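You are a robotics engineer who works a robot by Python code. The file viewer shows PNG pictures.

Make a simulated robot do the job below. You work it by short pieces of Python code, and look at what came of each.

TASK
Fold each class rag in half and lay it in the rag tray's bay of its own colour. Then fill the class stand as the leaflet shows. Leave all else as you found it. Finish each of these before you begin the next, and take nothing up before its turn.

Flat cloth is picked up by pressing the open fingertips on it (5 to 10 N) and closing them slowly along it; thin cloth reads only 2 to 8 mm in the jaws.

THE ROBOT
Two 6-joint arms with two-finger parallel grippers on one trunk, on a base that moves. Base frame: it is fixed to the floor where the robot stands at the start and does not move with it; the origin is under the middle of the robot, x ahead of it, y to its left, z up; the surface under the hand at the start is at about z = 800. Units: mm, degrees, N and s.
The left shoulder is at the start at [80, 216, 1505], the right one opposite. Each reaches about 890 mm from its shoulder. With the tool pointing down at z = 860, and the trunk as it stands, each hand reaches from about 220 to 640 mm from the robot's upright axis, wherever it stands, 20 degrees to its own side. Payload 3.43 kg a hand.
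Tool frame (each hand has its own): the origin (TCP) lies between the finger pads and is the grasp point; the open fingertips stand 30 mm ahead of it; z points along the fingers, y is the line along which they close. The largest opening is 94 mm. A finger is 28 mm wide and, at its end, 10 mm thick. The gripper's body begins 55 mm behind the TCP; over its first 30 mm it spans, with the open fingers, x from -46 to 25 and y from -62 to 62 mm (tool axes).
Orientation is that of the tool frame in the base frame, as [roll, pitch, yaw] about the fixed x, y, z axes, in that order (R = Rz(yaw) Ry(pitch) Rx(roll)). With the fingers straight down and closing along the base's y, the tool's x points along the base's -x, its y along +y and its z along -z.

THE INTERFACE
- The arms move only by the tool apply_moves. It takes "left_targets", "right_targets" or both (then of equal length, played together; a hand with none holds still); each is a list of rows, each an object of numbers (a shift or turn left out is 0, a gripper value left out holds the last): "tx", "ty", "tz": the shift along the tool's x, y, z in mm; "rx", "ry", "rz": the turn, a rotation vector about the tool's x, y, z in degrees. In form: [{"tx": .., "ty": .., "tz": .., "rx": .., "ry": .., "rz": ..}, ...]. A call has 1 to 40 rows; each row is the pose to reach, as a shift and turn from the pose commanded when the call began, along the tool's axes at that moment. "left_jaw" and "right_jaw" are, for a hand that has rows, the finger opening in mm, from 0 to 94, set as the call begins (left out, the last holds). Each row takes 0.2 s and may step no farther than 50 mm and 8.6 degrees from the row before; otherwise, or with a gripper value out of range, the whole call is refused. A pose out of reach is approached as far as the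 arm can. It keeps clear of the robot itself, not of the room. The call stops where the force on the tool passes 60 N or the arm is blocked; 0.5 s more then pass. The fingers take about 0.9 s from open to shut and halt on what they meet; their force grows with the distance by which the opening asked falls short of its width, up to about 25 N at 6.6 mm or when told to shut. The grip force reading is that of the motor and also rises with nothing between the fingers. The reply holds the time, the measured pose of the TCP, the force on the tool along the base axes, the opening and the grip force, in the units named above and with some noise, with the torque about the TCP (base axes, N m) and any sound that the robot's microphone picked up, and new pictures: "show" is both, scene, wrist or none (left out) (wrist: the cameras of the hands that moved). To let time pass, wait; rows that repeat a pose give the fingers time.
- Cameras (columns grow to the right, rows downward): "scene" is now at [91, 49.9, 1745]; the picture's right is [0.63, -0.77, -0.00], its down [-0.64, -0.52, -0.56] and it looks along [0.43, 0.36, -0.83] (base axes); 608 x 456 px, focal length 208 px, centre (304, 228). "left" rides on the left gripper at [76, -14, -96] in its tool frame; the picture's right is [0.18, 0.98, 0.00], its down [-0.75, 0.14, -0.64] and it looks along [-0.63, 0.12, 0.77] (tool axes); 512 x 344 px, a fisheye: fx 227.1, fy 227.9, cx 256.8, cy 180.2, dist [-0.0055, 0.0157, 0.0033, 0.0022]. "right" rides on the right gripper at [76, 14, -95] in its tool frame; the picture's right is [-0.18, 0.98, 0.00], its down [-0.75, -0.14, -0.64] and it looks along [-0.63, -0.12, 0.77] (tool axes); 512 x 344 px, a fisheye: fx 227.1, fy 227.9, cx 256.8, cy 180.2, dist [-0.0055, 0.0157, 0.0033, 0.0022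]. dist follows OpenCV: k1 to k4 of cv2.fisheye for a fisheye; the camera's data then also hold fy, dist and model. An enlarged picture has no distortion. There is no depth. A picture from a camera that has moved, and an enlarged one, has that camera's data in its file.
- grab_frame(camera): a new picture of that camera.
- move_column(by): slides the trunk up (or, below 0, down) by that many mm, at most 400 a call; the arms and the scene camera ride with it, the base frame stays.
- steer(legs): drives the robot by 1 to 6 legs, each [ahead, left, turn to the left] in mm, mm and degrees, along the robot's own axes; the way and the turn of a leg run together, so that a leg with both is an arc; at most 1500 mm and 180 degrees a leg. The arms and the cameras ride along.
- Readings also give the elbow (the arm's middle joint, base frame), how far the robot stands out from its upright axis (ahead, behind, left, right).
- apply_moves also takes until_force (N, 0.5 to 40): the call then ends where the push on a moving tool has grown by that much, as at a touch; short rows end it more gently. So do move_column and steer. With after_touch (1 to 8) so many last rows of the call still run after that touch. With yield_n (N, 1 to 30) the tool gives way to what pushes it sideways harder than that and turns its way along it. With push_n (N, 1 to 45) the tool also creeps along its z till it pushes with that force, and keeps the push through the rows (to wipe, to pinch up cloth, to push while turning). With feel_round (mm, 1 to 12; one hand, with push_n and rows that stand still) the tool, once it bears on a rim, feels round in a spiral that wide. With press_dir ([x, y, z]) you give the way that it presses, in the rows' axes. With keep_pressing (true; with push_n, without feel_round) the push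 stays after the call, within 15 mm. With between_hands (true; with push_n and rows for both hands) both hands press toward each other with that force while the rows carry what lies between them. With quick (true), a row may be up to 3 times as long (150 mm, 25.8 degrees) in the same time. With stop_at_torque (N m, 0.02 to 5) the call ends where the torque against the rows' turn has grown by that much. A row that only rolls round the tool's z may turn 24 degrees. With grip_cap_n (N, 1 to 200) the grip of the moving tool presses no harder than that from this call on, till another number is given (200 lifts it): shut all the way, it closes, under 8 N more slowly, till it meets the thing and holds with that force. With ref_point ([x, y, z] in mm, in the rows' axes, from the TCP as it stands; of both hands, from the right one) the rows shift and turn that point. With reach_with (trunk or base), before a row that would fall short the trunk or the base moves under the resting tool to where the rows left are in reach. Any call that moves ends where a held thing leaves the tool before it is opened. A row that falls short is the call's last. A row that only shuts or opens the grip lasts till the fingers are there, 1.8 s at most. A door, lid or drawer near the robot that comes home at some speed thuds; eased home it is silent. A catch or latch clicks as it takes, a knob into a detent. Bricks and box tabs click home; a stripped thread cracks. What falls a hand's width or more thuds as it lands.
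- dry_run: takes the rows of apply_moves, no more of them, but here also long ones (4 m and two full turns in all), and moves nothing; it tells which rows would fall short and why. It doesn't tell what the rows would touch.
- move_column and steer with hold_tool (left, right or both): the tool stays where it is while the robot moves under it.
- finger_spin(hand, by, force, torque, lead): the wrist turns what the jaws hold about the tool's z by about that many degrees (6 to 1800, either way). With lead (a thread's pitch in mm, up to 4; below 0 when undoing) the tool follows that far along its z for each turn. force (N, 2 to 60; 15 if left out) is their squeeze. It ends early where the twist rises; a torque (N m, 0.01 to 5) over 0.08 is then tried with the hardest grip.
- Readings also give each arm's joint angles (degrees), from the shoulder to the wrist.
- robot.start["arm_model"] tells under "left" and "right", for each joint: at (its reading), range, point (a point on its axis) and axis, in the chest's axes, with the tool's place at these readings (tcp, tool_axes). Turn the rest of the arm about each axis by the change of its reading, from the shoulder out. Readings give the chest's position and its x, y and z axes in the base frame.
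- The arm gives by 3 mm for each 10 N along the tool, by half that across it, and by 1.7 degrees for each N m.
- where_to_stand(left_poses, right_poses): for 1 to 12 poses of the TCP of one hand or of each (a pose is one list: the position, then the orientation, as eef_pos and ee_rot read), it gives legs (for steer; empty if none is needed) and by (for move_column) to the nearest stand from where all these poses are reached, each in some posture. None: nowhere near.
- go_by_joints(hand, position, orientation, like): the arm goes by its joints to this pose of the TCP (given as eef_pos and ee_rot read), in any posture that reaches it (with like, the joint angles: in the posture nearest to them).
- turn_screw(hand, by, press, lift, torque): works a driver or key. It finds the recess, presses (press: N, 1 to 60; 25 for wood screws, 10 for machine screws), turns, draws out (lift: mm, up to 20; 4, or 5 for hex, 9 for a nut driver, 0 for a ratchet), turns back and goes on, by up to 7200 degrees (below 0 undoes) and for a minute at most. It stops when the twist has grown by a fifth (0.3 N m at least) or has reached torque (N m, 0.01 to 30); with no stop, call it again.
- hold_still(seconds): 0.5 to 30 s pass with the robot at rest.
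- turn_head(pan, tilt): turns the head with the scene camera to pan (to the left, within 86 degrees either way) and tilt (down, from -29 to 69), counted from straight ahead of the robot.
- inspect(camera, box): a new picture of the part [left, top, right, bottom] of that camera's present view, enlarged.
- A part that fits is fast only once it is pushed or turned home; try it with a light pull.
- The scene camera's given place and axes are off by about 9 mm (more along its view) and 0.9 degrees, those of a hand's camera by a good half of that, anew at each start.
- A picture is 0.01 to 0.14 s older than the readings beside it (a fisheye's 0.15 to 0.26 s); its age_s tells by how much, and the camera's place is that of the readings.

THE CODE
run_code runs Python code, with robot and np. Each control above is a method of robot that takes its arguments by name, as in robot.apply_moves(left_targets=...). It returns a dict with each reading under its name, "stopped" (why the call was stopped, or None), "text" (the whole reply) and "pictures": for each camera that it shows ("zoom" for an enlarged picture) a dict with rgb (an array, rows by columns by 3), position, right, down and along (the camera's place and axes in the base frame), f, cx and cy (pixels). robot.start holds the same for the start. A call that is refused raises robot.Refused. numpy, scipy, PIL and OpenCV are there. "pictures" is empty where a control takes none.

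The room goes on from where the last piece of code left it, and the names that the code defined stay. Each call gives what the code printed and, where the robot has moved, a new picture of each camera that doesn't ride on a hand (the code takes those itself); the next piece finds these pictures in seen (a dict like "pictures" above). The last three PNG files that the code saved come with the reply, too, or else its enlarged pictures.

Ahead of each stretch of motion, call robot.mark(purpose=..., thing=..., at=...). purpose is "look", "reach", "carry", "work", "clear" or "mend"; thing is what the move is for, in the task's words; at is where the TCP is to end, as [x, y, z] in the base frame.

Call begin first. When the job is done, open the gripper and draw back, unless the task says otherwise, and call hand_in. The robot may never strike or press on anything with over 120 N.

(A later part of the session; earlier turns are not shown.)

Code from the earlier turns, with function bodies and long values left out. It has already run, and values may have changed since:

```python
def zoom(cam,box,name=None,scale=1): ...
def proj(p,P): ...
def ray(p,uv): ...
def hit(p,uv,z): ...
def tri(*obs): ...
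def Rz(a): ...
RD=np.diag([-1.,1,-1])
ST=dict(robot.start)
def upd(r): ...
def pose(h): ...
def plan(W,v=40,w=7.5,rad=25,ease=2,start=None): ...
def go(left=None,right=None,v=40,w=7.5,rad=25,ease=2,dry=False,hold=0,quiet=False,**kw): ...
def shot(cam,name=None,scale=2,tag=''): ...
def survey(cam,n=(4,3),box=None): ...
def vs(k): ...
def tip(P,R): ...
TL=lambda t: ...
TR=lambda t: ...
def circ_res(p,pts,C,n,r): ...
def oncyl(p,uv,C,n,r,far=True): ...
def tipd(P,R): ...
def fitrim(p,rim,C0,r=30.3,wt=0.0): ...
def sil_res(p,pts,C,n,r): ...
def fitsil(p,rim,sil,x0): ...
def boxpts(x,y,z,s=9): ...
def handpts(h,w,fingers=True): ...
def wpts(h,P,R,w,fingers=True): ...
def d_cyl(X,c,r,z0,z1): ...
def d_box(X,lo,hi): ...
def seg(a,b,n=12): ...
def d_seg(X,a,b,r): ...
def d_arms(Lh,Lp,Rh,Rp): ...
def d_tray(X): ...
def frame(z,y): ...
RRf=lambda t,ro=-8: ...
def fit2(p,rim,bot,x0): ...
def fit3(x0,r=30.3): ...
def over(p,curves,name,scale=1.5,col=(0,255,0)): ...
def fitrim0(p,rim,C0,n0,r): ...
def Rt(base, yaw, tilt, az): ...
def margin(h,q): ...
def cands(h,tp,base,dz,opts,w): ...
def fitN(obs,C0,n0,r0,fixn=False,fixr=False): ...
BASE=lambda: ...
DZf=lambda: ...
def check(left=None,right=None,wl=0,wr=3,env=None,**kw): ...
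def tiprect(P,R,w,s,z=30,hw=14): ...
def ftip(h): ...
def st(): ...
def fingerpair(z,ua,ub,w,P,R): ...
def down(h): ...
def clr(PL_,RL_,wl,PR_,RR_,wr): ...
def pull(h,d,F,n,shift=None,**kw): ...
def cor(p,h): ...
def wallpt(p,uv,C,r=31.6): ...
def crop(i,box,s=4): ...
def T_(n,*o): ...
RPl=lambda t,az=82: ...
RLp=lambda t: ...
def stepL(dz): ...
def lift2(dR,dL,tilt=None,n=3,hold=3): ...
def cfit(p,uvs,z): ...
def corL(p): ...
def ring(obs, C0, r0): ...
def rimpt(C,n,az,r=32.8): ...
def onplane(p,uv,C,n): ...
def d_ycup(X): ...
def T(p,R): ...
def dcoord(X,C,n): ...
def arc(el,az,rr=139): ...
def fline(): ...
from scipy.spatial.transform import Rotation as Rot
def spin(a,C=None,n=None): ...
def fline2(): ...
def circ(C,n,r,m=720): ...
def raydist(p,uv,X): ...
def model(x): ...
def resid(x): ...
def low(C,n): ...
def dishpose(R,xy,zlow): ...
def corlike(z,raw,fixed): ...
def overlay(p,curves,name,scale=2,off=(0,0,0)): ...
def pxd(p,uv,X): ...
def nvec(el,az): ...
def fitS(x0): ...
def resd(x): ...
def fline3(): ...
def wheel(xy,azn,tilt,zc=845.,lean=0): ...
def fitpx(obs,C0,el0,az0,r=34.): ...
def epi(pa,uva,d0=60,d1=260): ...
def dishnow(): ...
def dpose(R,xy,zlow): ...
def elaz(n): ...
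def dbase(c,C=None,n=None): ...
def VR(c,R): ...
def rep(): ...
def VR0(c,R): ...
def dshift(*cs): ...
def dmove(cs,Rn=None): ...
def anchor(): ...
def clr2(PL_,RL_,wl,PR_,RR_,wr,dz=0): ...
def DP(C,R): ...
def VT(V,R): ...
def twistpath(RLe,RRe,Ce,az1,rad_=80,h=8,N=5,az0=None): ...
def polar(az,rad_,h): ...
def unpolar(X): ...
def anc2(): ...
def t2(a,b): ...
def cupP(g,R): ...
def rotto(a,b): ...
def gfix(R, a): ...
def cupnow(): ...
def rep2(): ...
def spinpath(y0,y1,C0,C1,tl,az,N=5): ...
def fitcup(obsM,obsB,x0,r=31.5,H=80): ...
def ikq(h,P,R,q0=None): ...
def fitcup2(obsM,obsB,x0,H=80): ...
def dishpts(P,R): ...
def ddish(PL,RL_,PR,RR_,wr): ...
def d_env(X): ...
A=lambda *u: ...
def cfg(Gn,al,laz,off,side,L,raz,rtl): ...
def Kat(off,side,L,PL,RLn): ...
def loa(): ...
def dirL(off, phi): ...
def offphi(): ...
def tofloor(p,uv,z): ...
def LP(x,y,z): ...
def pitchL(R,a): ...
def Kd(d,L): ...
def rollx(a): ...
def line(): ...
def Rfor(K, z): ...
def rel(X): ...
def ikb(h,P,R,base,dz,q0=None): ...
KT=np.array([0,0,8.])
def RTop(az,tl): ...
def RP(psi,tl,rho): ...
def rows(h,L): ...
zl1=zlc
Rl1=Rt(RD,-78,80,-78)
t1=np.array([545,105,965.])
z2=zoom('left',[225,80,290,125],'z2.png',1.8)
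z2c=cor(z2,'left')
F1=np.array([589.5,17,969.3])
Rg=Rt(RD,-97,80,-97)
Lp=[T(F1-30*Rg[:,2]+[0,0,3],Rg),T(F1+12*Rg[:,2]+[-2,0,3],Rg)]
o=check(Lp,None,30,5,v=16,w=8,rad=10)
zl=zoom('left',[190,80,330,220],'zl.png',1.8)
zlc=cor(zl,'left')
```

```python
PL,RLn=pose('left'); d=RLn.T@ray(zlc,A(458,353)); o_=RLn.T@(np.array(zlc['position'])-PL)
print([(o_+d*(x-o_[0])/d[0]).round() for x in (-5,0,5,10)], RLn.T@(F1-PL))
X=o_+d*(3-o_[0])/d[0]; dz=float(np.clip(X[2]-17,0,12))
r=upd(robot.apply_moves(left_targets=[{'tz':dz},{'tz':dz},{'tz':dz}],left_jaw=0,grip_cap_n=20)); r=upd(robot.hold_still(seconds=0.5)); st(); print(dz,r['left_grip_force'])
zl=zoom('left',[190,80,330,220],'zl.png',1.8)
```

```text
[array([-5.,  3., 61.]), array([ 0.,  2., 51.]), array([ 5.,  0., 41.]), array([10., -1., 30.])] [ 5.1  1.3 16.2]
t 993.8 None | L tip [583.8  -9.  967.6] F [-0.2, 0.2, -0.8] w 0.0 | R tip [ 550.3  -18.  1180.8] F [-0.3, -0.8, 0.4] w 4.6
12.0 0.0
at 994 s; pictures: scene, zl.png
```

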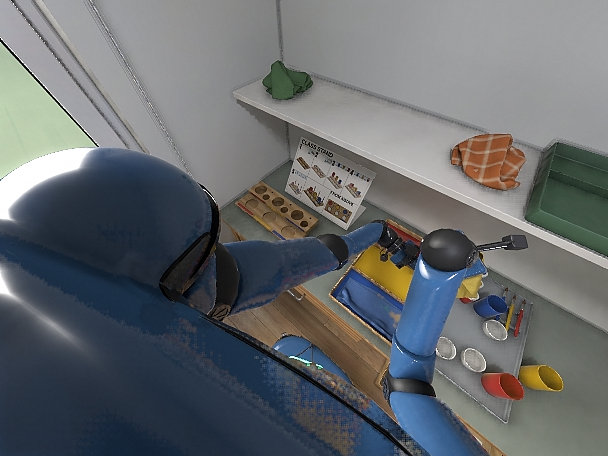

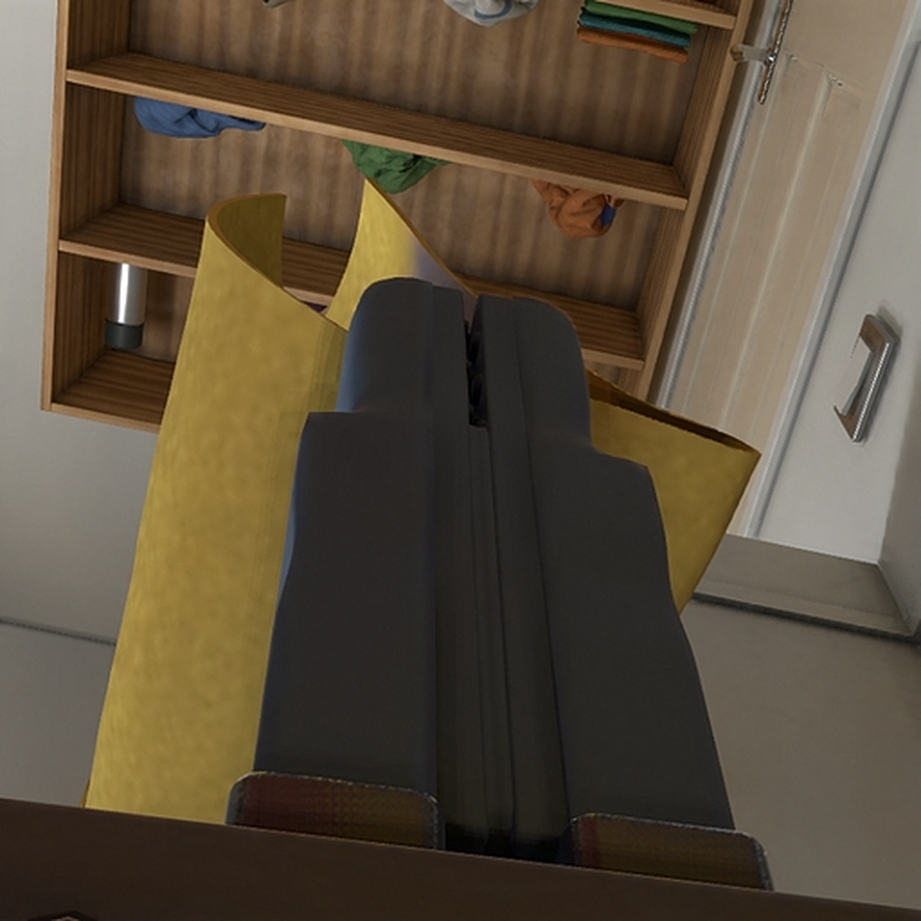

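```python
r=upd(robot.apply_moves(left_targets=[{'tz':-6.},{'tz':-12.},{'tz':-12.}],left_jaw=40)); r=upd(robot.hold_still(seconds=1.0)); st()
zl2=zlc
zl=zoom('left',[190,80,330,220],'zl.png',1.8); zlc=cor(zl,'left')
zs=zoom('scene',[380,230,440,275],'zs.png',1.5); pr=shot('right','r.png',2)
```

```text
t 996.0 None | L tip [584.8   4.6 970.8] F [-0.3, -0.6, -0.1] w 40.2 | R tip [ 550.3  -18.1 1180.8] F [0.0, -0.2, -1.3] w 4.6
at 996 s; pictures: scene, zl.png, zs.png, r.png
```

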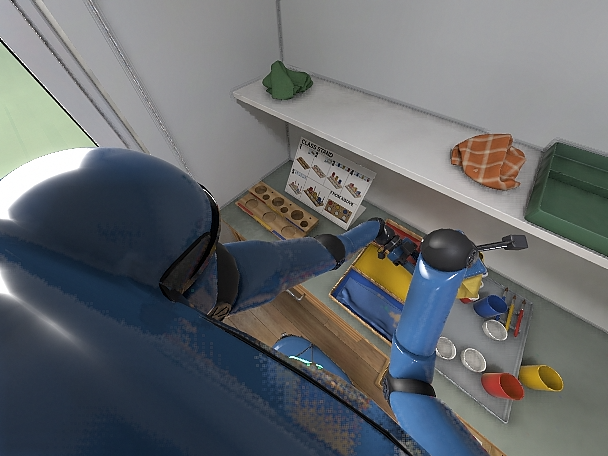

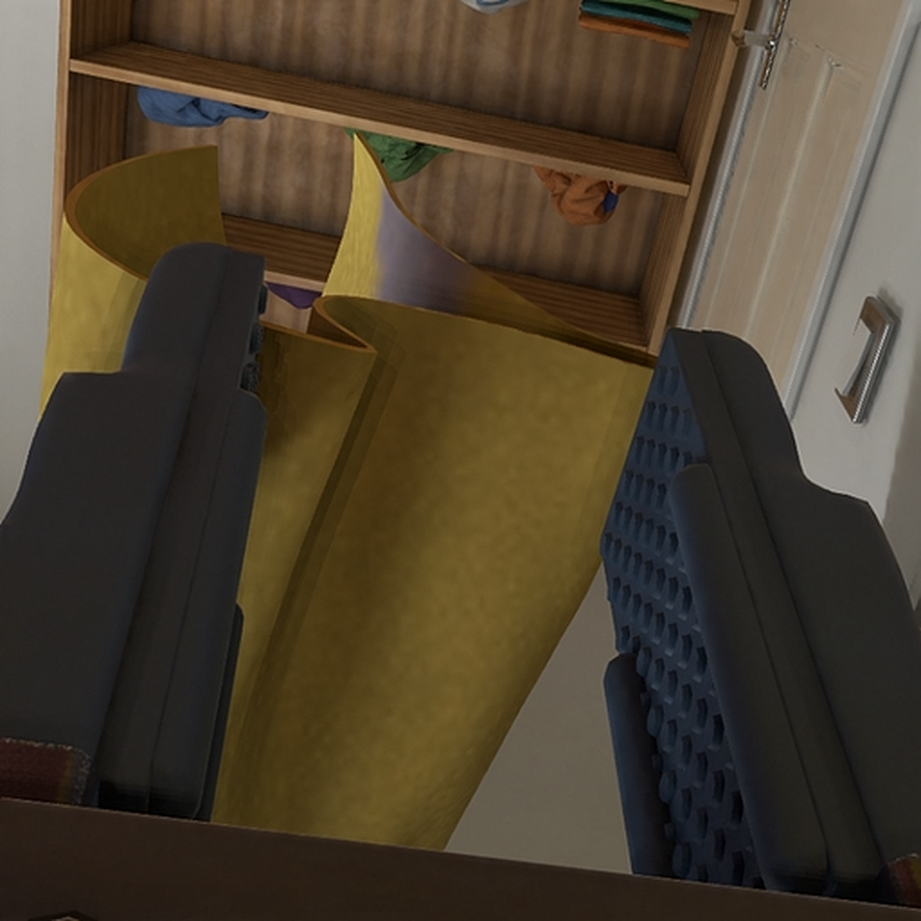

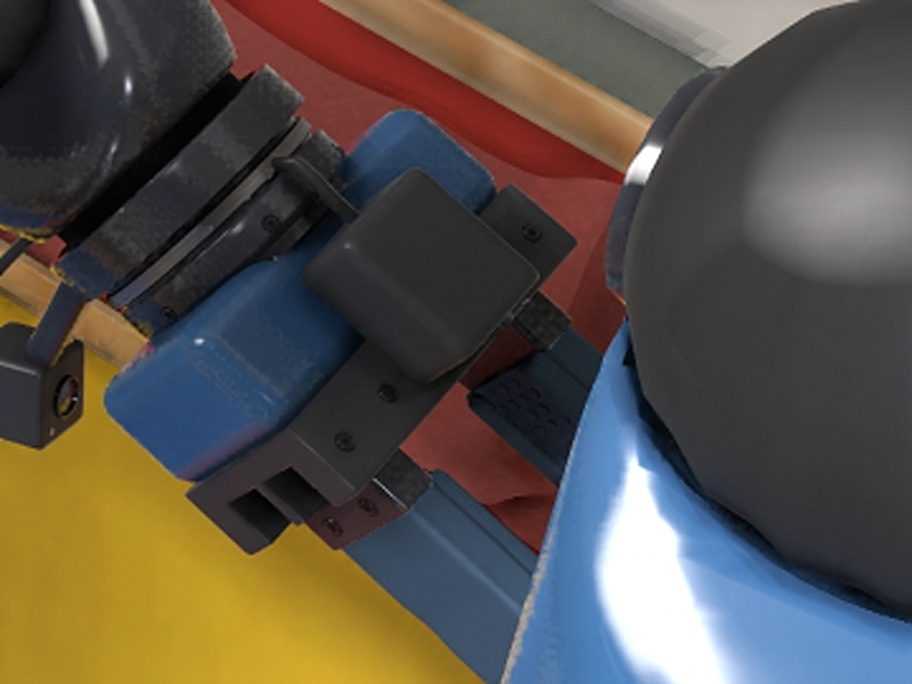

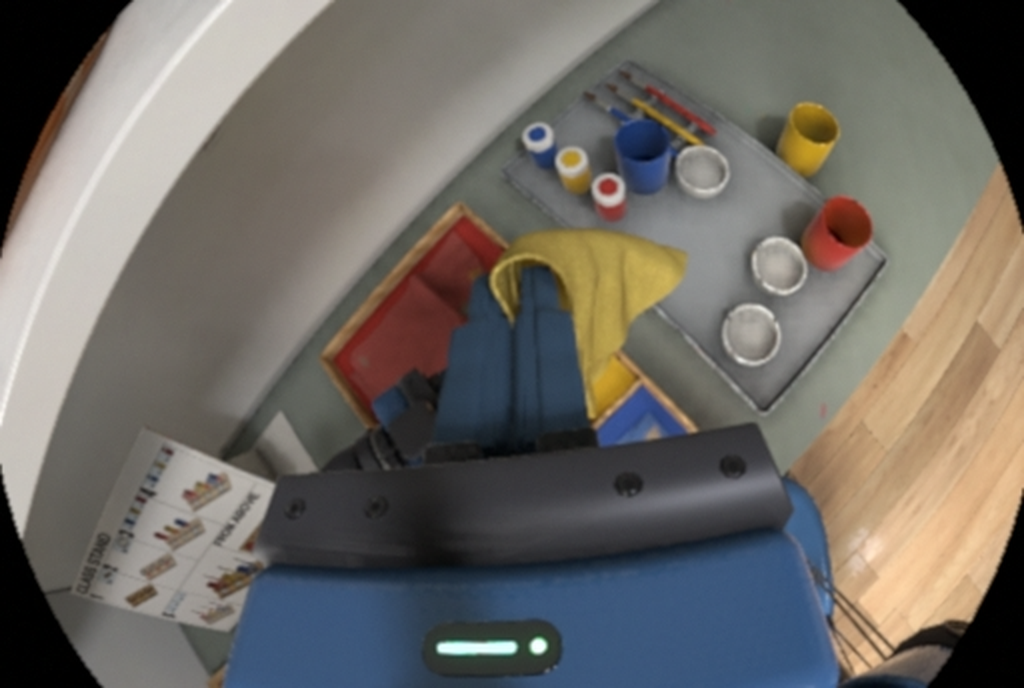

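```python
for nm,p,uv,z in (('F1 989',z2c,(718,680),969),('F1 991',zl2,(458,353),969),('F1 now',zlc,(378,350),969),('F2 now',zlc,(315,305),969),('F3 now',zlc,(660,367),969),('B now',zlc,(217,147),956),('B1',zlc,(68,215),962),('A now',zlc,(355,133),959),('A 989',z2c,(152,212),959),('B 989',z2c,(238,290),956),('F3 989',z2c,(762,563),969)):
    print(nm,[hit(p,A(*uv),zz).round() for zz in (z-3,z,z+3)])
print(tri((z2c,A(152,212)),(zlc,A(355,133))),tri((z2c,A(718,680)),(zl2,A(458,353))),tri((z2c,A(762,563)),(zlc,A(660,367))))
```

```text
F1 989 [array([585.,  32., 966.]), array([590.,  20., 969.]), array([595.,   8., 972.])]
F1 991 [array([586., -10., 966.]), array([585., -20., 969.]), array([585., -31., 972.])]
F1 now [array([577.,  -5., 966.]), array([576., -15., 969.]), array([575., -25., 972.])]
F2 now [array([568., -17., 966.]), array([566., -28., 969.]), array([565., -39., 972.])]
F3 now [array([609., -21., 966.]), array([610., -32., 969.]), array([612., -43., 972.])]
B now [array([552., -29., 953.]), array([548., -46., 956.]), array([545., -62., 959.])]
B1 [array([542.,  -7., 959.]), array([538., -19., 962.]), array([534., -31., 965.])]
A now [array([562., -80., 956.]), array([559., -99., 959.]), array([ 557., -119.,  962.])]
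A 989 [array([561., -83., 956.]), array([ 565., -108.,  959.]), array([ 569., -132.,  962.])]
B 989 [array([558., -21., 953.]), array([562., -42., 956.]), array([566., -63., 959.])]
F3 989 [array([603.,  -9., 966.]), array([609., -24., 969.]), array([614., -39., 972.])]
(array([561. , -86. , 956.7]), [0.3188162809569404, 0.3188162809570737]) (array([586.9,  25. , 961.9]), [5.6945601279205285, 5.694560127920409]) (array([610. , -28.6, 969. ]), [0.9432462036987849, 0.9432462036985995])
at 996 s; pictures: none, as the robot has not moved
```

```python
PL,RLn=pose('left'); PR,RRn=pose('right'); K0=PR+RRn@KT
Rr=Rz(24)@RRn; Kn=K0+[-25,8,0]
Lp=[(PL+[6,46,2],RLn)]; Rp=[(Kn-Rr@KT,Rr)]; print(ikq('right',*Rp[0]))
o=check(Lp,Rp,40,5,v=12,w=3.5)
assert o[:,3:].min()>-1 and o[:,2].min()>15 and o[:,:2].min()>15
r=go(Lp,Rp,v=12,w=3.5,dry=True); assert 'every row is in reach' in r['text']
robot.mark(purpose='reach',thing='middle of the yellow rag\'s lower edge',at=[float(x) for x in Lp[-1][0]])
r=go(Lp,Rp,v=12,w=3.5,quiet=True,hold=3); st()
zl=zoom('left',[190,70,330,210],'zl.png',1.8); zlc=cor(zl,'left')
```

```text
(array([ -28.,   12.,    0.,  138.,  -26., -104., -153.]), 0.0)
rows 9 min envL,envR,arms,-ikL,-ikR [ 72.  61. 145.  -0.  -0.] at [0 0 0 8 6]
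dry 9 rows: every row is in reach
t 998.6 None | L tip [591.5  49.8 973.8] F [-0.4, -0.6, 0.9] w 40.2 | R tip [ 526.9   -3.7 1180.8] F [-0.1, 0.5, 0.0] w 4.6
at 999 s; pictures: scene, zl.png
```

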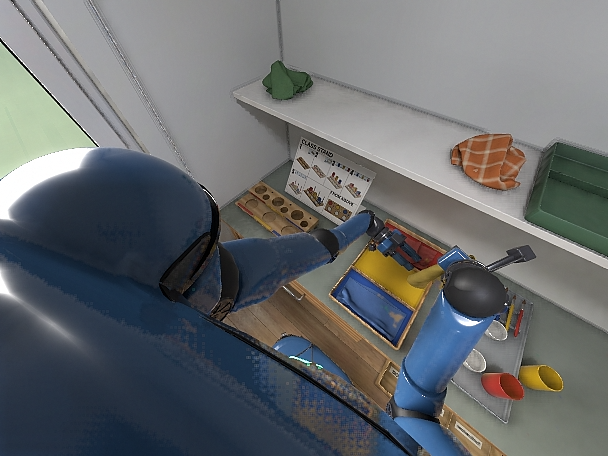

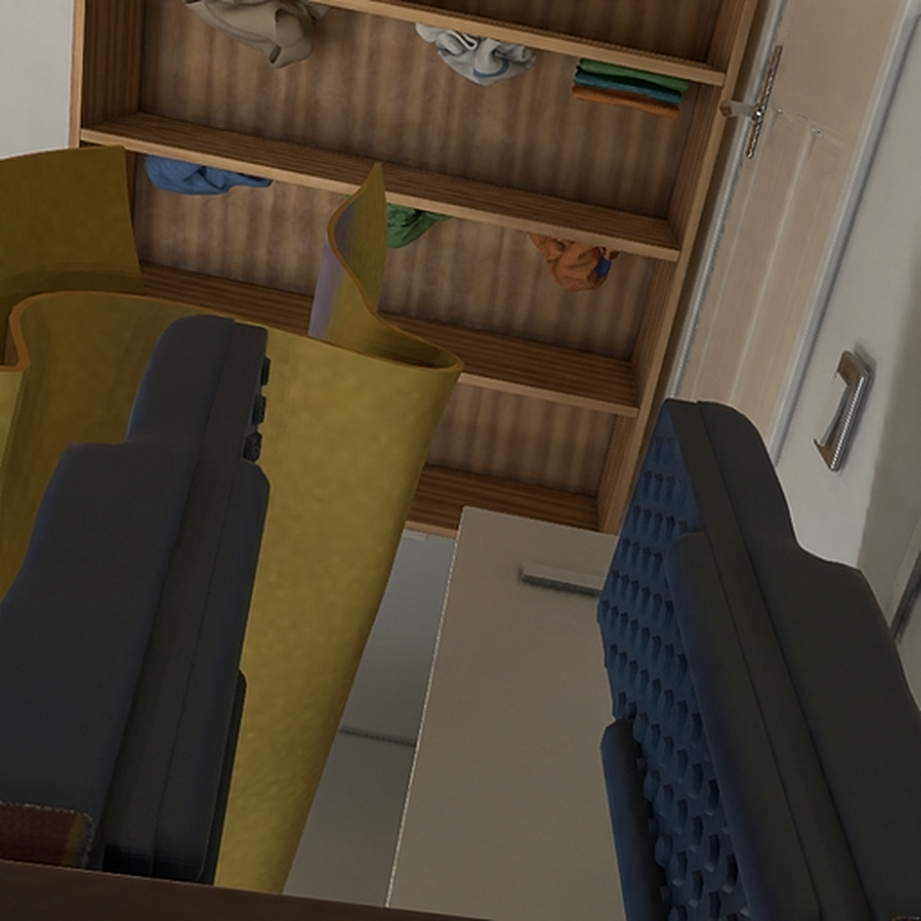

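```python
zl=zoom('left',[150,60,290,160],'zl.png',1.8); zlc=cor(zl,'left'); zs=zoom('scene',[385,250,455,302],'zs.png',1.5)
PL,RLn=pose('left')
for sx in (-14,14):
  for sy in (-25,25):
    X=PL+RLn@np.array([sx,sy,30.]); print(sx,sy,(np.array(proj(zs,X))*1.5).round())
```

```text
-14 -25 [326. 173.]
-14 25 [422.  58.]
14 -25 [269. 203.]
14 25 [363.  91.]
at 1000 s; pictures: zl.png, zs.png
```

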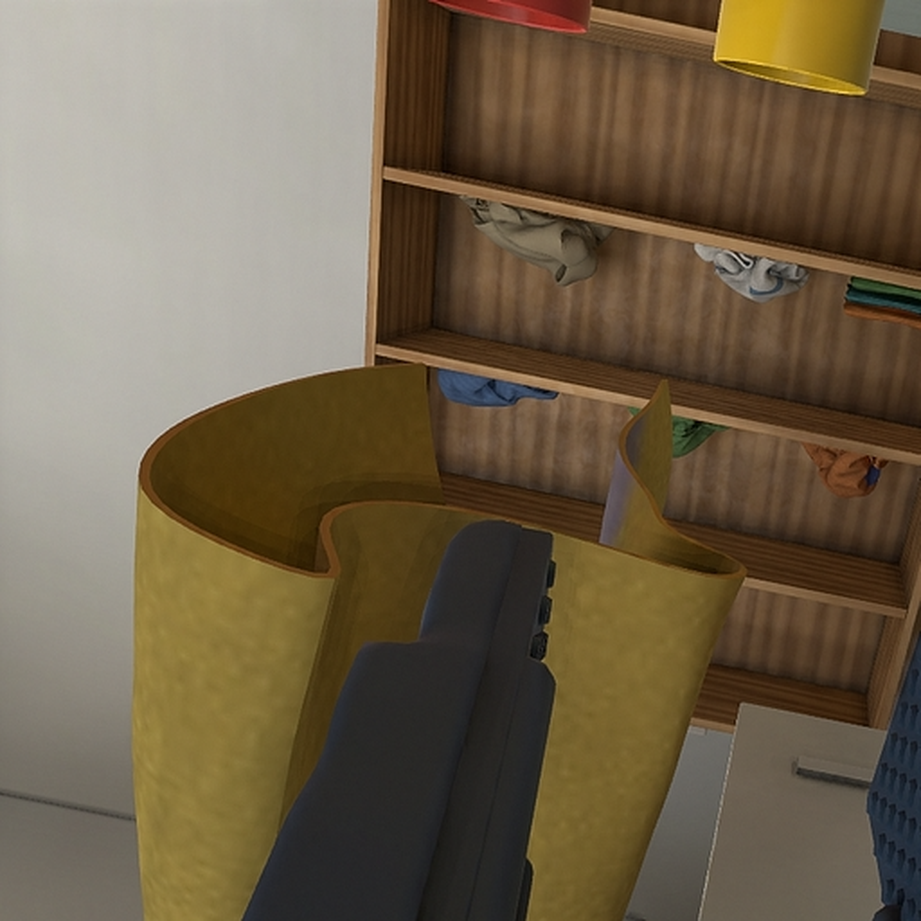

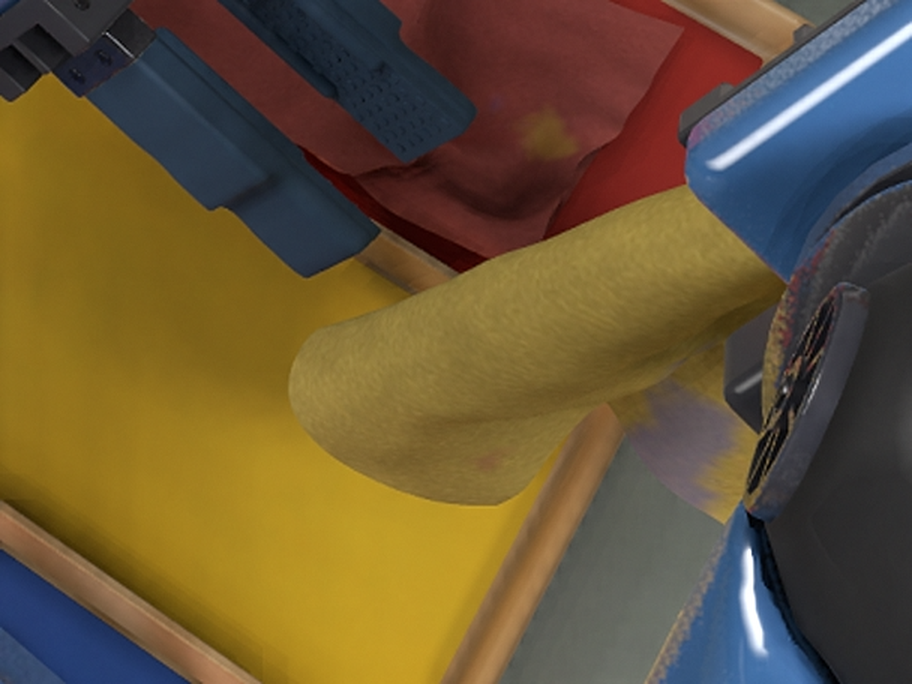

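```python
pts=[(425,365),(330,375),(230,403),(165,437),(140,475),(165,515),(250,558),(325,575),(335,560),(325,530),(345,508),(410,503),(480,514),(570,535),(660,560),(735,575),(740,565),(665,520),(640,480),(622,440),(640,410),(665,380)]
for zmid in (966,969,972):
    zz=np.linspace(0,1,len(pts)); 
    s=np.linspace(0,1,len(pts))
    for it in range(6):
        Z=zmid-12*(2*s-1)**2; X=np.array([hit(zlc,A(*u),z) for u,z in zip(pts,Z)]); d=np.r_[0,np.cumsum(np.linalg.norm(np.diff(X,axis=0),axis=1))]; s=d/d[-1]
    print(zmid,'len',d[-1].round(),'F1',d[7].round(),X[7].round(),'F2',d[10].round(),X[10].round(),'F3',d[15].round(),X[15].round(),'B',X[0].round(),'A',X[-1].round())
off=np.array([45,70.])
print('round',[hit(zs,(np.array(u)-off)/1.5,965).round() for u in ((497,505),(400,490),(310,435),(288,385),(320,330),(640,460),(725,520))])
```

```text
966 len 268.0 F1 95.0 [550.  61. 965.] F2 127.0 [542.  31. 966.] F3 182.0 [589.  31. 964.] B [539. -10. 954.] A [569. -48. 954.]
969 len 298.0 F1 107.0 [547.  51. 968.] F2 141.0 [538.  19. 969.] F3 200.0 [589.  18. 968.] B [533. -31. 957.] A [567. -73. 957.]
972 len 329.0 F1 120.0 [543.  42. 971.] F2 156.0 [534.   8. 972.] F3 218.0 [589.   6. 971.] B [527. -52. 960.] A [564. -98. 960.]
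round [array([532., -10., 965.]), array([520.,  12., 965.]), array([519.,  36., 965.]), array([528.,  47., 965.]), array([549.,  47., 965.]), array([568., -34., 965.]), array([567., -57., 965.])]
at 1000 s; pictures: none, as the robot has not moved
```

```python
Bc=np.array([538,-10,955.])
keys=[((578,92,972),-82),((510,88,968),-48),((476,30,962),-12),((503,-19,957),12)]
Lp=[T(p,Rt(RD,a,80,a)) for p,a in keys]
q=np.array(ST['left_joint angles'])
for a in Lp: q,e=ikq('left',*a,q0=q); print(q,e)
o=check(Lp,None,30,5,v=25,w=8,rad=15)
assert o[:,3:].min()>-1 and o[:,2].min()>15 and o[:,:2].min()>15
r=go(Lp,None,v=25,w=8,rad=15,dry=True); assert 'every row is in reach' in r['text']
robot.mark(purpose='reach',thing='corner of the yellow rag',at=[float(x) for x in Lp[-1][0]])
zl1=zlc
r=go(Lp,None,v=25,w=8,rad=15,left_jaw=24,quiet=True); st()
zl=zoom('left',[190,70,330,210],'zl.png',1.8); zlc=cor(zl,'left'); zs=zoom('scene',[385,250,455,302],'zs.png',1.5)
```

```text
[  2.  20.   0.  62.  81. -83. -97.] 0.0
[ -9. -11.   0.  99.  77. -40. -82.] 0.0
[-53. -11.   0.  97. 101.  41. -96.] 0.0
[-62.  12.   0.  71.  98.  73. -85.] 0.0
rows 16 min envL,envR,arms,-ikL,-ikR [58. 96.  5. -0. -0.] at [15  0 15  4  0]
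Traceback (most recent call last):
  File "code540", line 7, in <module>
    assert o[:,3:].min()>-1 and o[:,2].min()>15 and o[:,:2].min()>15
           ^^^^^^^^^^^^^^^^^^^^^^^^^^^^^^^^^^^^^^^^^^^^^^^^^^^^^^^^^
AssertionError
at 1000 s; pictures: none, as the robot has not moved
```

```python
PL,RLn=pose('left'); PR,RRn=pose('right'); K0=PR+RRn@KT; print(K0)
K1=np.array([528,40,1195.]); 
keys=[((582,112,975),-84,80,0.3),((520,112,975),-55,74,0.65),((488,62,974),-32,68,0.9),((503,36,972),-26,66,1)]
Lp=[T(p,Rt(RD,a,t,a)) for p,a,t,s in keys]
Rp=[]
for p,a,t,s in keys:
    Rr=Rot.from_rotvec(np.array([0,0,1.])*np.radians(-38*s)).as_matrix()@RRn; Rp.append((K0+(K1-K0)*s*np.array([1,s,1])-Rr@KT,Rr))
q=np.array(ST['left_joint angles'])
for a,b in zip(Lp,Rp): q,e=ikq('left',*a,q0=q); print(q,e,ikq('right',*b))
o=check(Lp+[T((552,14,951),Lp[-1][1])],Rp+[Rp[-1]],30,5,v=20,w=6,rad=15)
r=go(Lp,Rp,v=20,w=6,rad=15,dry=True)
```

```text
[ 510.2   -2.  1195. ]
[  4.  23.   0.  59.  80. -87. -99.] 0.0 (array([ -32.,   15.,    0.,  133.,  -37., -107., -145.]), 0.0)
[ -1.  -7.   0. 100.  68. -57. -75.] 0.0 (array([ -37.,   21.,    0.,  124.,  -49., -111., -135.]), 0.0)
[-29. -16.   0. 112.   6. -29.  -6.] 0.0 (array([ -39.,   25.,    0.,  116.,  -55., -114., -127.]), 0.0)
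[-37. -11.   0. 109. -18. -34.  19.] 0.0 (array([ -40.,   27.,    0.,  112.,  -58., -115., -123.]), 4.3)
rows 19 min envL,envR,arms,-ikL,-ikR [74. 52. 51. -0. -4.] at [ 0 15 15  0 16]
dry 16 rows: every row is in reach
at 1000 s; pictures: scene
```

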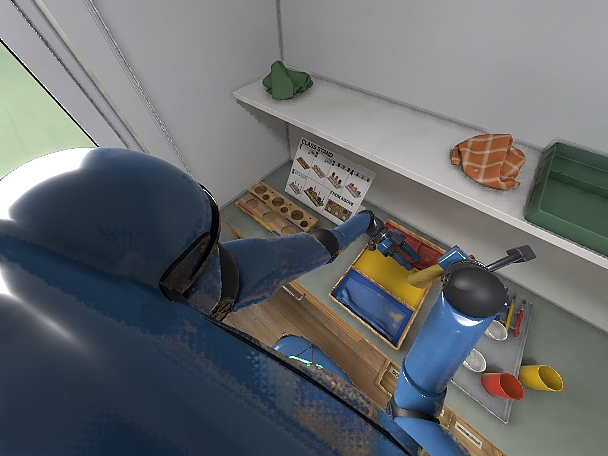

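```python
K1=np.array([526,36,1190.]); Rp=[]
for p,a,t,s in keys:
    Rr=Rz(-35*s)@RRn; Rp.append((K0+(K1-K0)*s*np.array([1,s,1])-Rr@KT,Rr))
Lp=[T(np.array(p)+[-3,-3,-4],Rt(RD,a,t,a)) for p,a,t,s in keys]
o=check(Lp,Rp,30,5,v=20,w=6,rad=15)
assert o[:,3:].min()>-1 and o[:,2].min()>15 and o[:,:2].min()>15
robot.mark(purpose='reach',thing='corner of the yellow rag',at=[float(x) for x in Lp[-1][0]])
r=go(Lp,Rp,v=20,w=6,rad=15,left_jaw=30,quiet=True,hold=4); st()
zl=zoom('left',[180,70,340,230],'zl.png',1.8); zlc=cor(zl,'left'); zs=zoom('scene',[370,240,450,300],'zs.png',1.5)
```

```text
rows 16 min envL,envR,arms,-ikL,-ikR [72. 58. 49. -0. -0.] at [ 3 15 15 14  9]
t 1003.7 None | L tip [499.2  32.8 968.2] F [0.5, -0.2, 0.0] w 30.2 | R tip [ 540.    25.5 1175.3] F [-0.9, 0.4, 0.3] w 4.6
at 1004 s; pictures: scene, zl.png, zs.png
```

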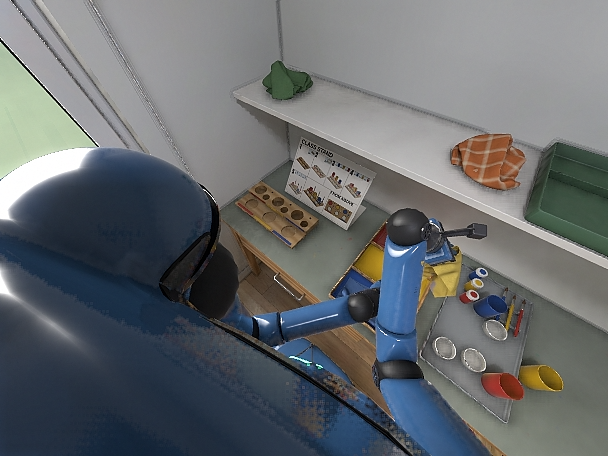

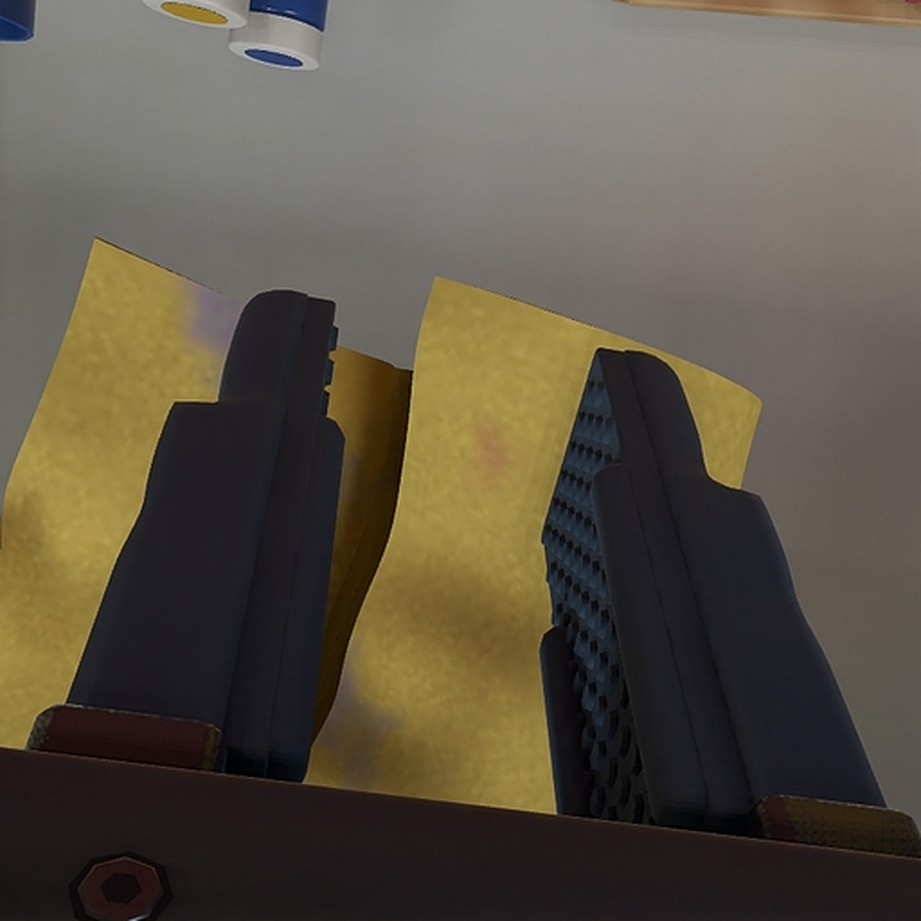

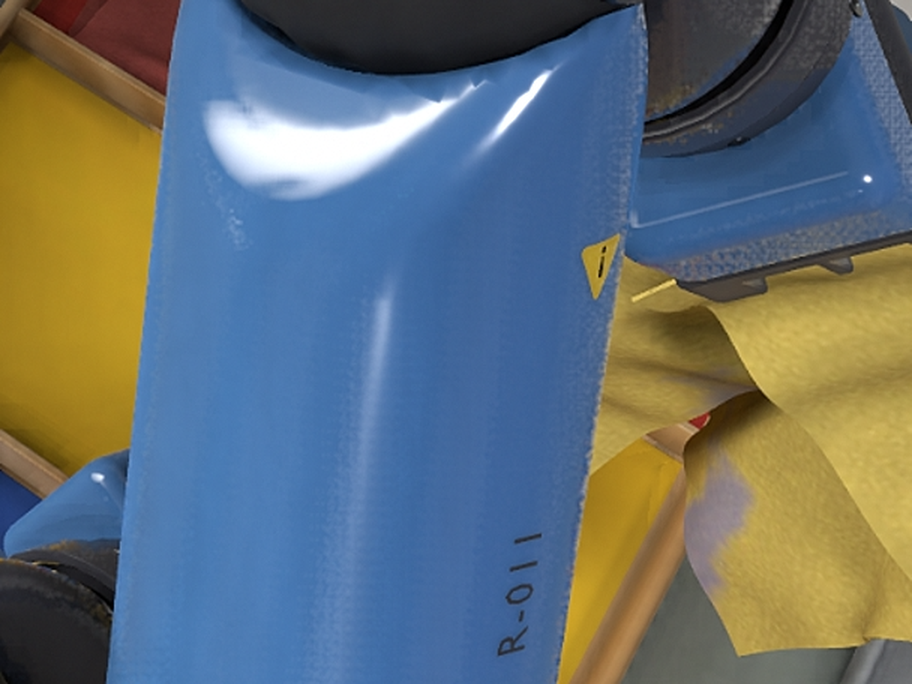

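```python
d=ray(zlc,A(436,277)); o_=np.array(zlc['position']); Bp=K1+Rz(-35)@(Bc-K0); t=(Bp-o_)@d; Bn=o_+t*d; print(Bp.round(),Bn.round(),t)
print('side edge',tri((zlc,A(415,350)),(zs,(np.array([590,475])-np.array([40,62]))/1.5)))
PL,RLn=pose('left'); print(RLn.T@(Bn-PL))
Pg=Bn-RLn@np.array([5,3,15.])
Lp=[(Pg-RLn[:,2]*30,RLn),(Pg,RLn)]
robot.mark(purpose='reach',thing='corner of the yellow rag',at=[float(x) for x in Pg])
r=go(Lp,None,v=12,w=6,rad=5,left_jaw=22,quiet=True); st()
zl2=zlc
zl=zoom('left',[180,70,340,230],'zl.png',1.8); zlc=cor(zl,'left')
```

```text
[544.  13. 950.] [543.  10. 948.] 190.52092417207376
side edge (array([556. ,   2.9, 960.2]), [0.18742463642137944, 0.1874246364213229])
[-1.9 -1.3 83. ]
t 1005.8 None | L tip [558.    1.4 945.8] F [-0.5, -0.4, 0.0] w 22.0 | R tip [ 540.1   25.7 1175.1] F [-0.2, 0.6, -0.4] w 4.6
at 1006 s; pictures: scene, zl.png
```

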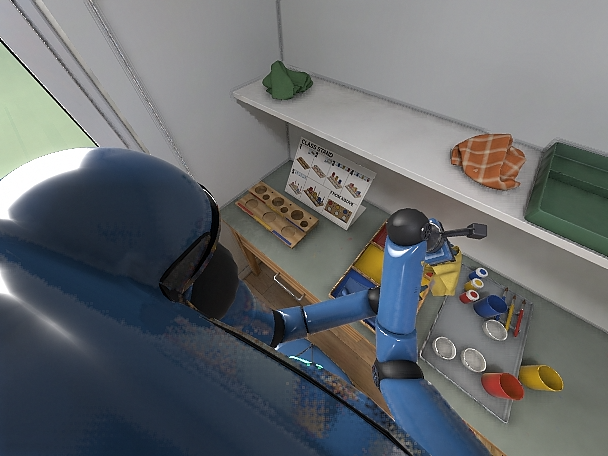

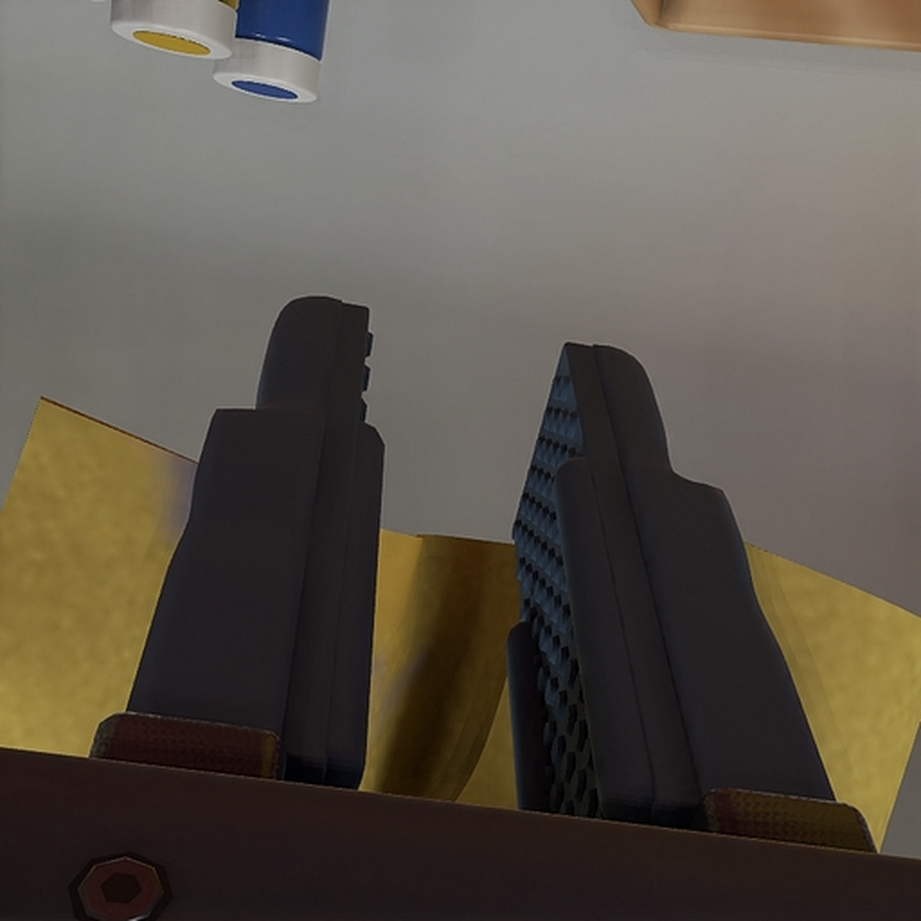

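```python
z2=zoom('left',[235,120,335,220],'z2.png',1.8); z2c=cor(z2,'left'); pr=shot('right','r.png',2)
print('A',tri((zl2,A(97,237)),(zlc,A(42,397))))
zs=zoom('scene',[405,255,465,300],'zs.png',1.5)
```

```text
A (array([562.2, -66.7, 951. ]), [2.9239607705264117, 2.9239607705265453])
at 1006 s; pictures: z2.png, r.png, zs.png
```

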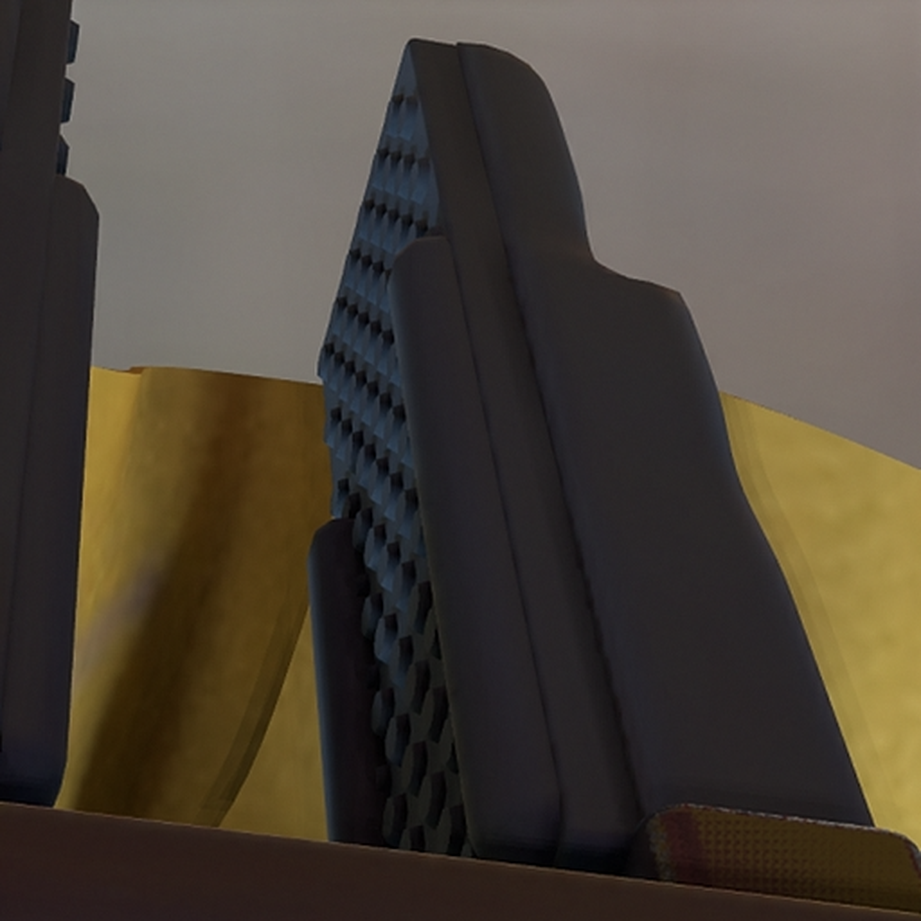

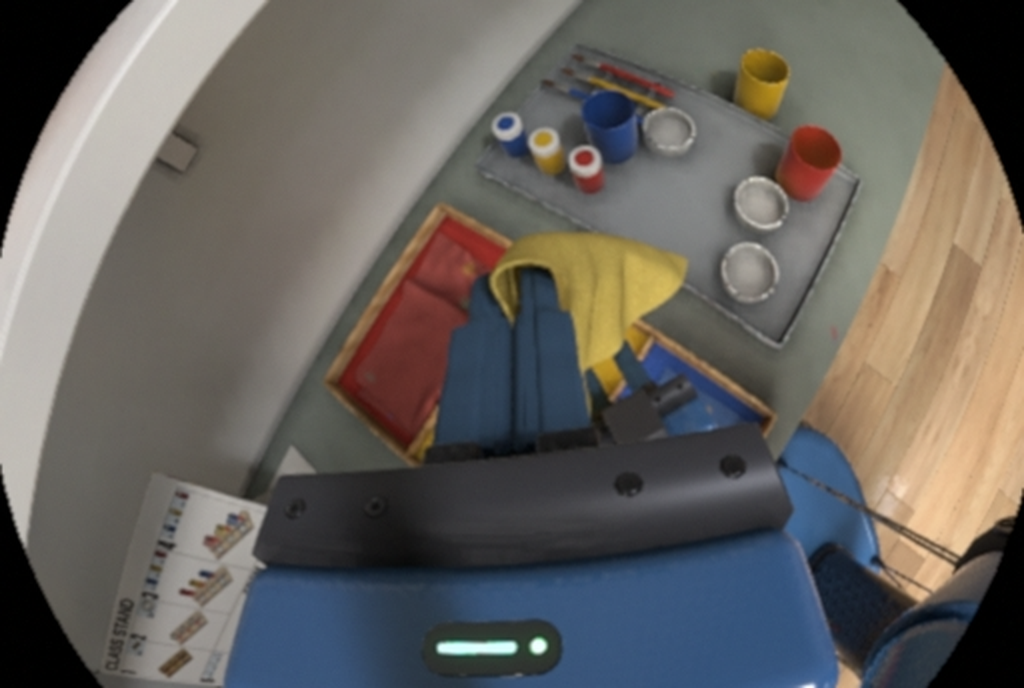

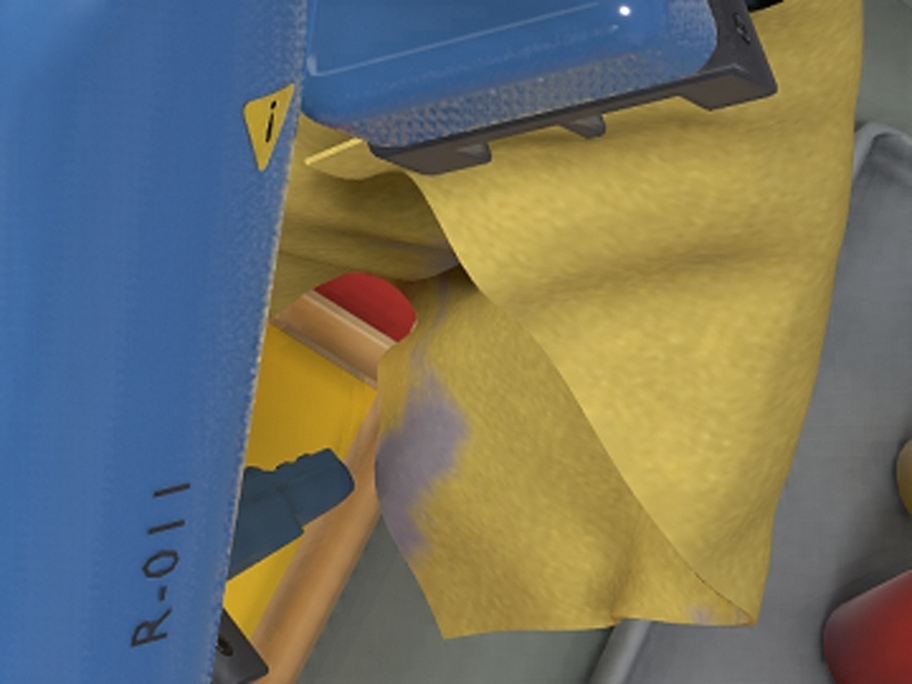

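```python
print(pose('left'),pose('right'))
print(ftip('left'),ftip('right'))
ps=shot('scene','s.png',1.8)
pl=shot('left','l.png',1.8)
pr=shot('right','r.png',1.8)
```

```text
(array([533.5,  13.5, 958. ]), array([[-0.4,  0.4,  0.8],
       [ 0.2,  0.9, -0.4],
       [-0.9, -0. , -0.4]])) (array([ 522.6,   40.6, 1194.4]), array([[ 0.4, -0.7,  0.6],
       [-0.5, -0.7, -0.5],
       [ 0.8, -0.1, -0.6]]))
[558.    1.4 945.8] [ 540.1   25.7 1175.1]
at 1006 s; pictures: s.png, l.png, r.png
```

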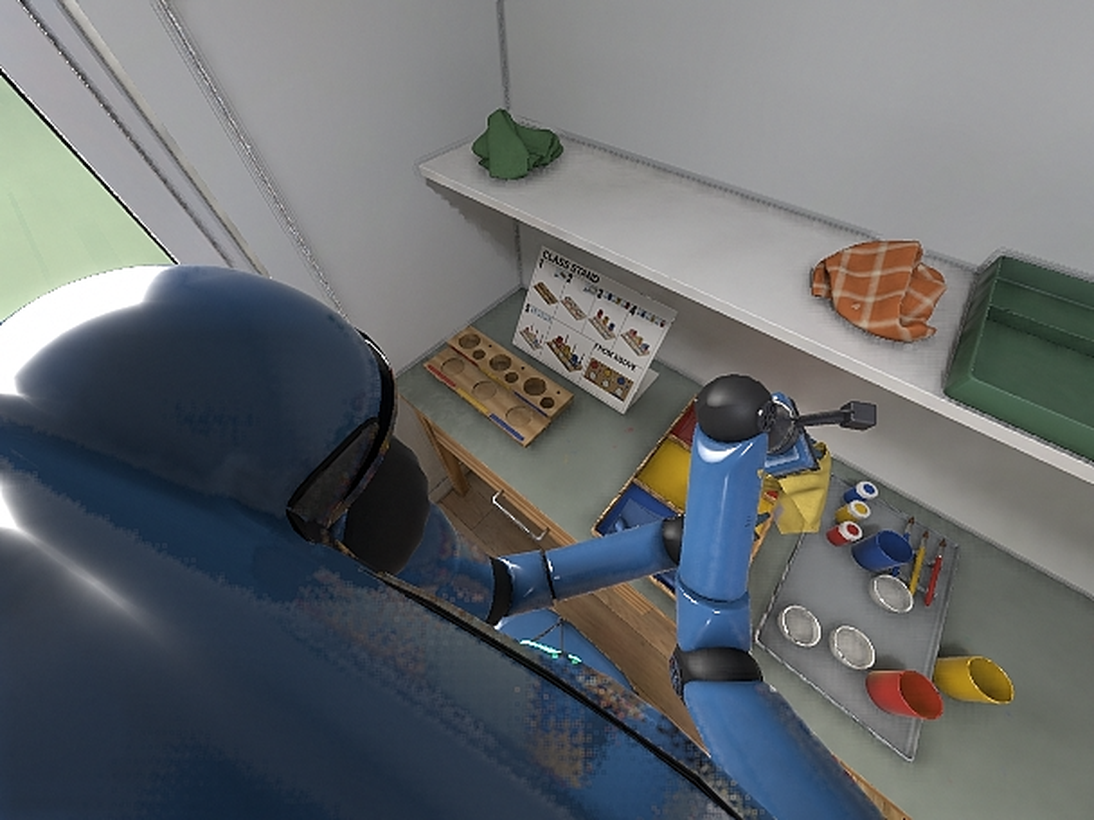

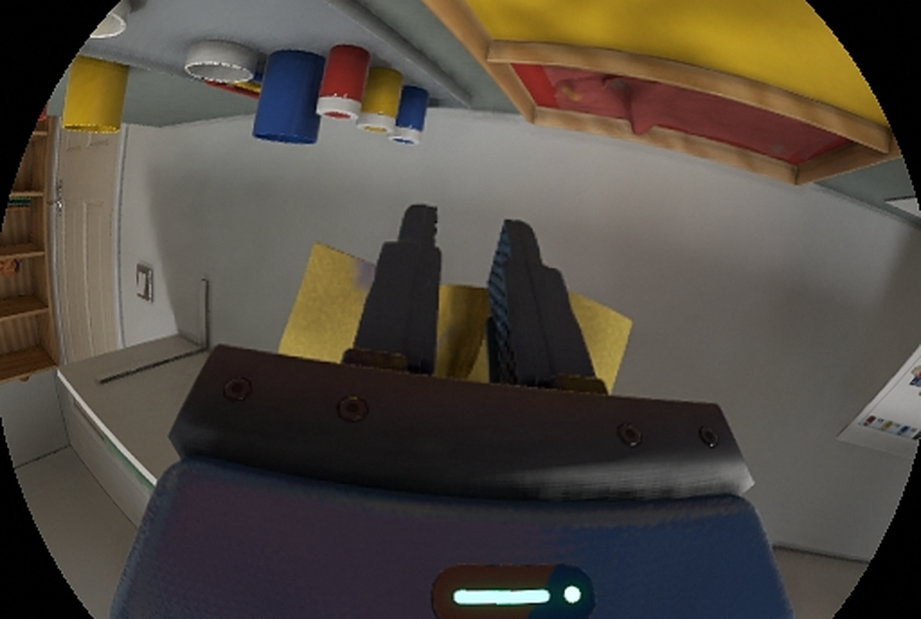

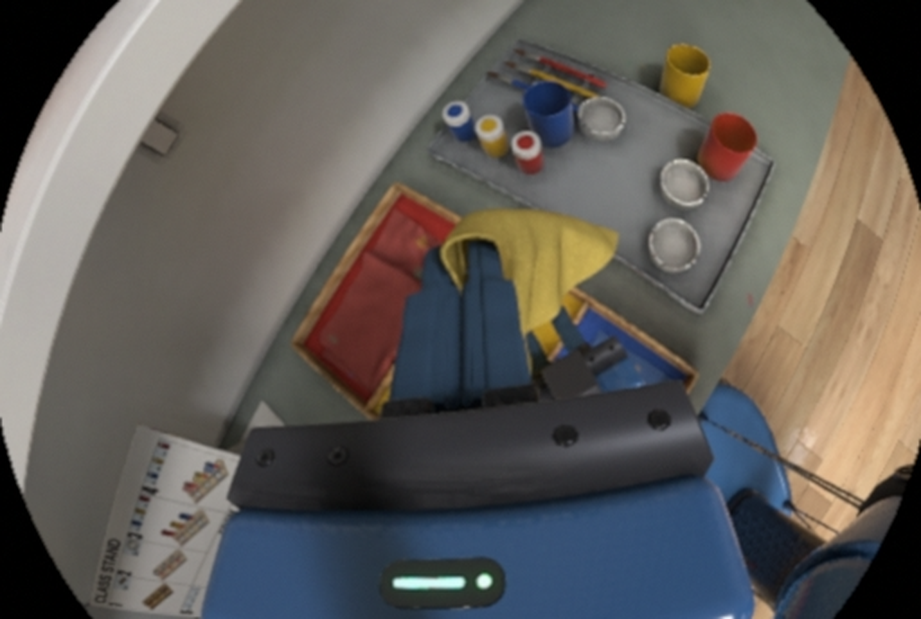

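```python
zl=zoom('left',[140,90,380,250],'zl.png',1.5)
zr=zoom('right',[220,90,380,230],'zr.png',1.5)
zs=zoom('scene',[400,220,490,320],'zs.png',1.5)
print(zl['rgb'].shape,zr['rgb'].shape,zs['rgb'].shape)
```

```text
(512, 512, 3) (512, 512, 3) (456, 608, 3)
at 1006 s; pictures: zl.png, zr.png, zs.png
```

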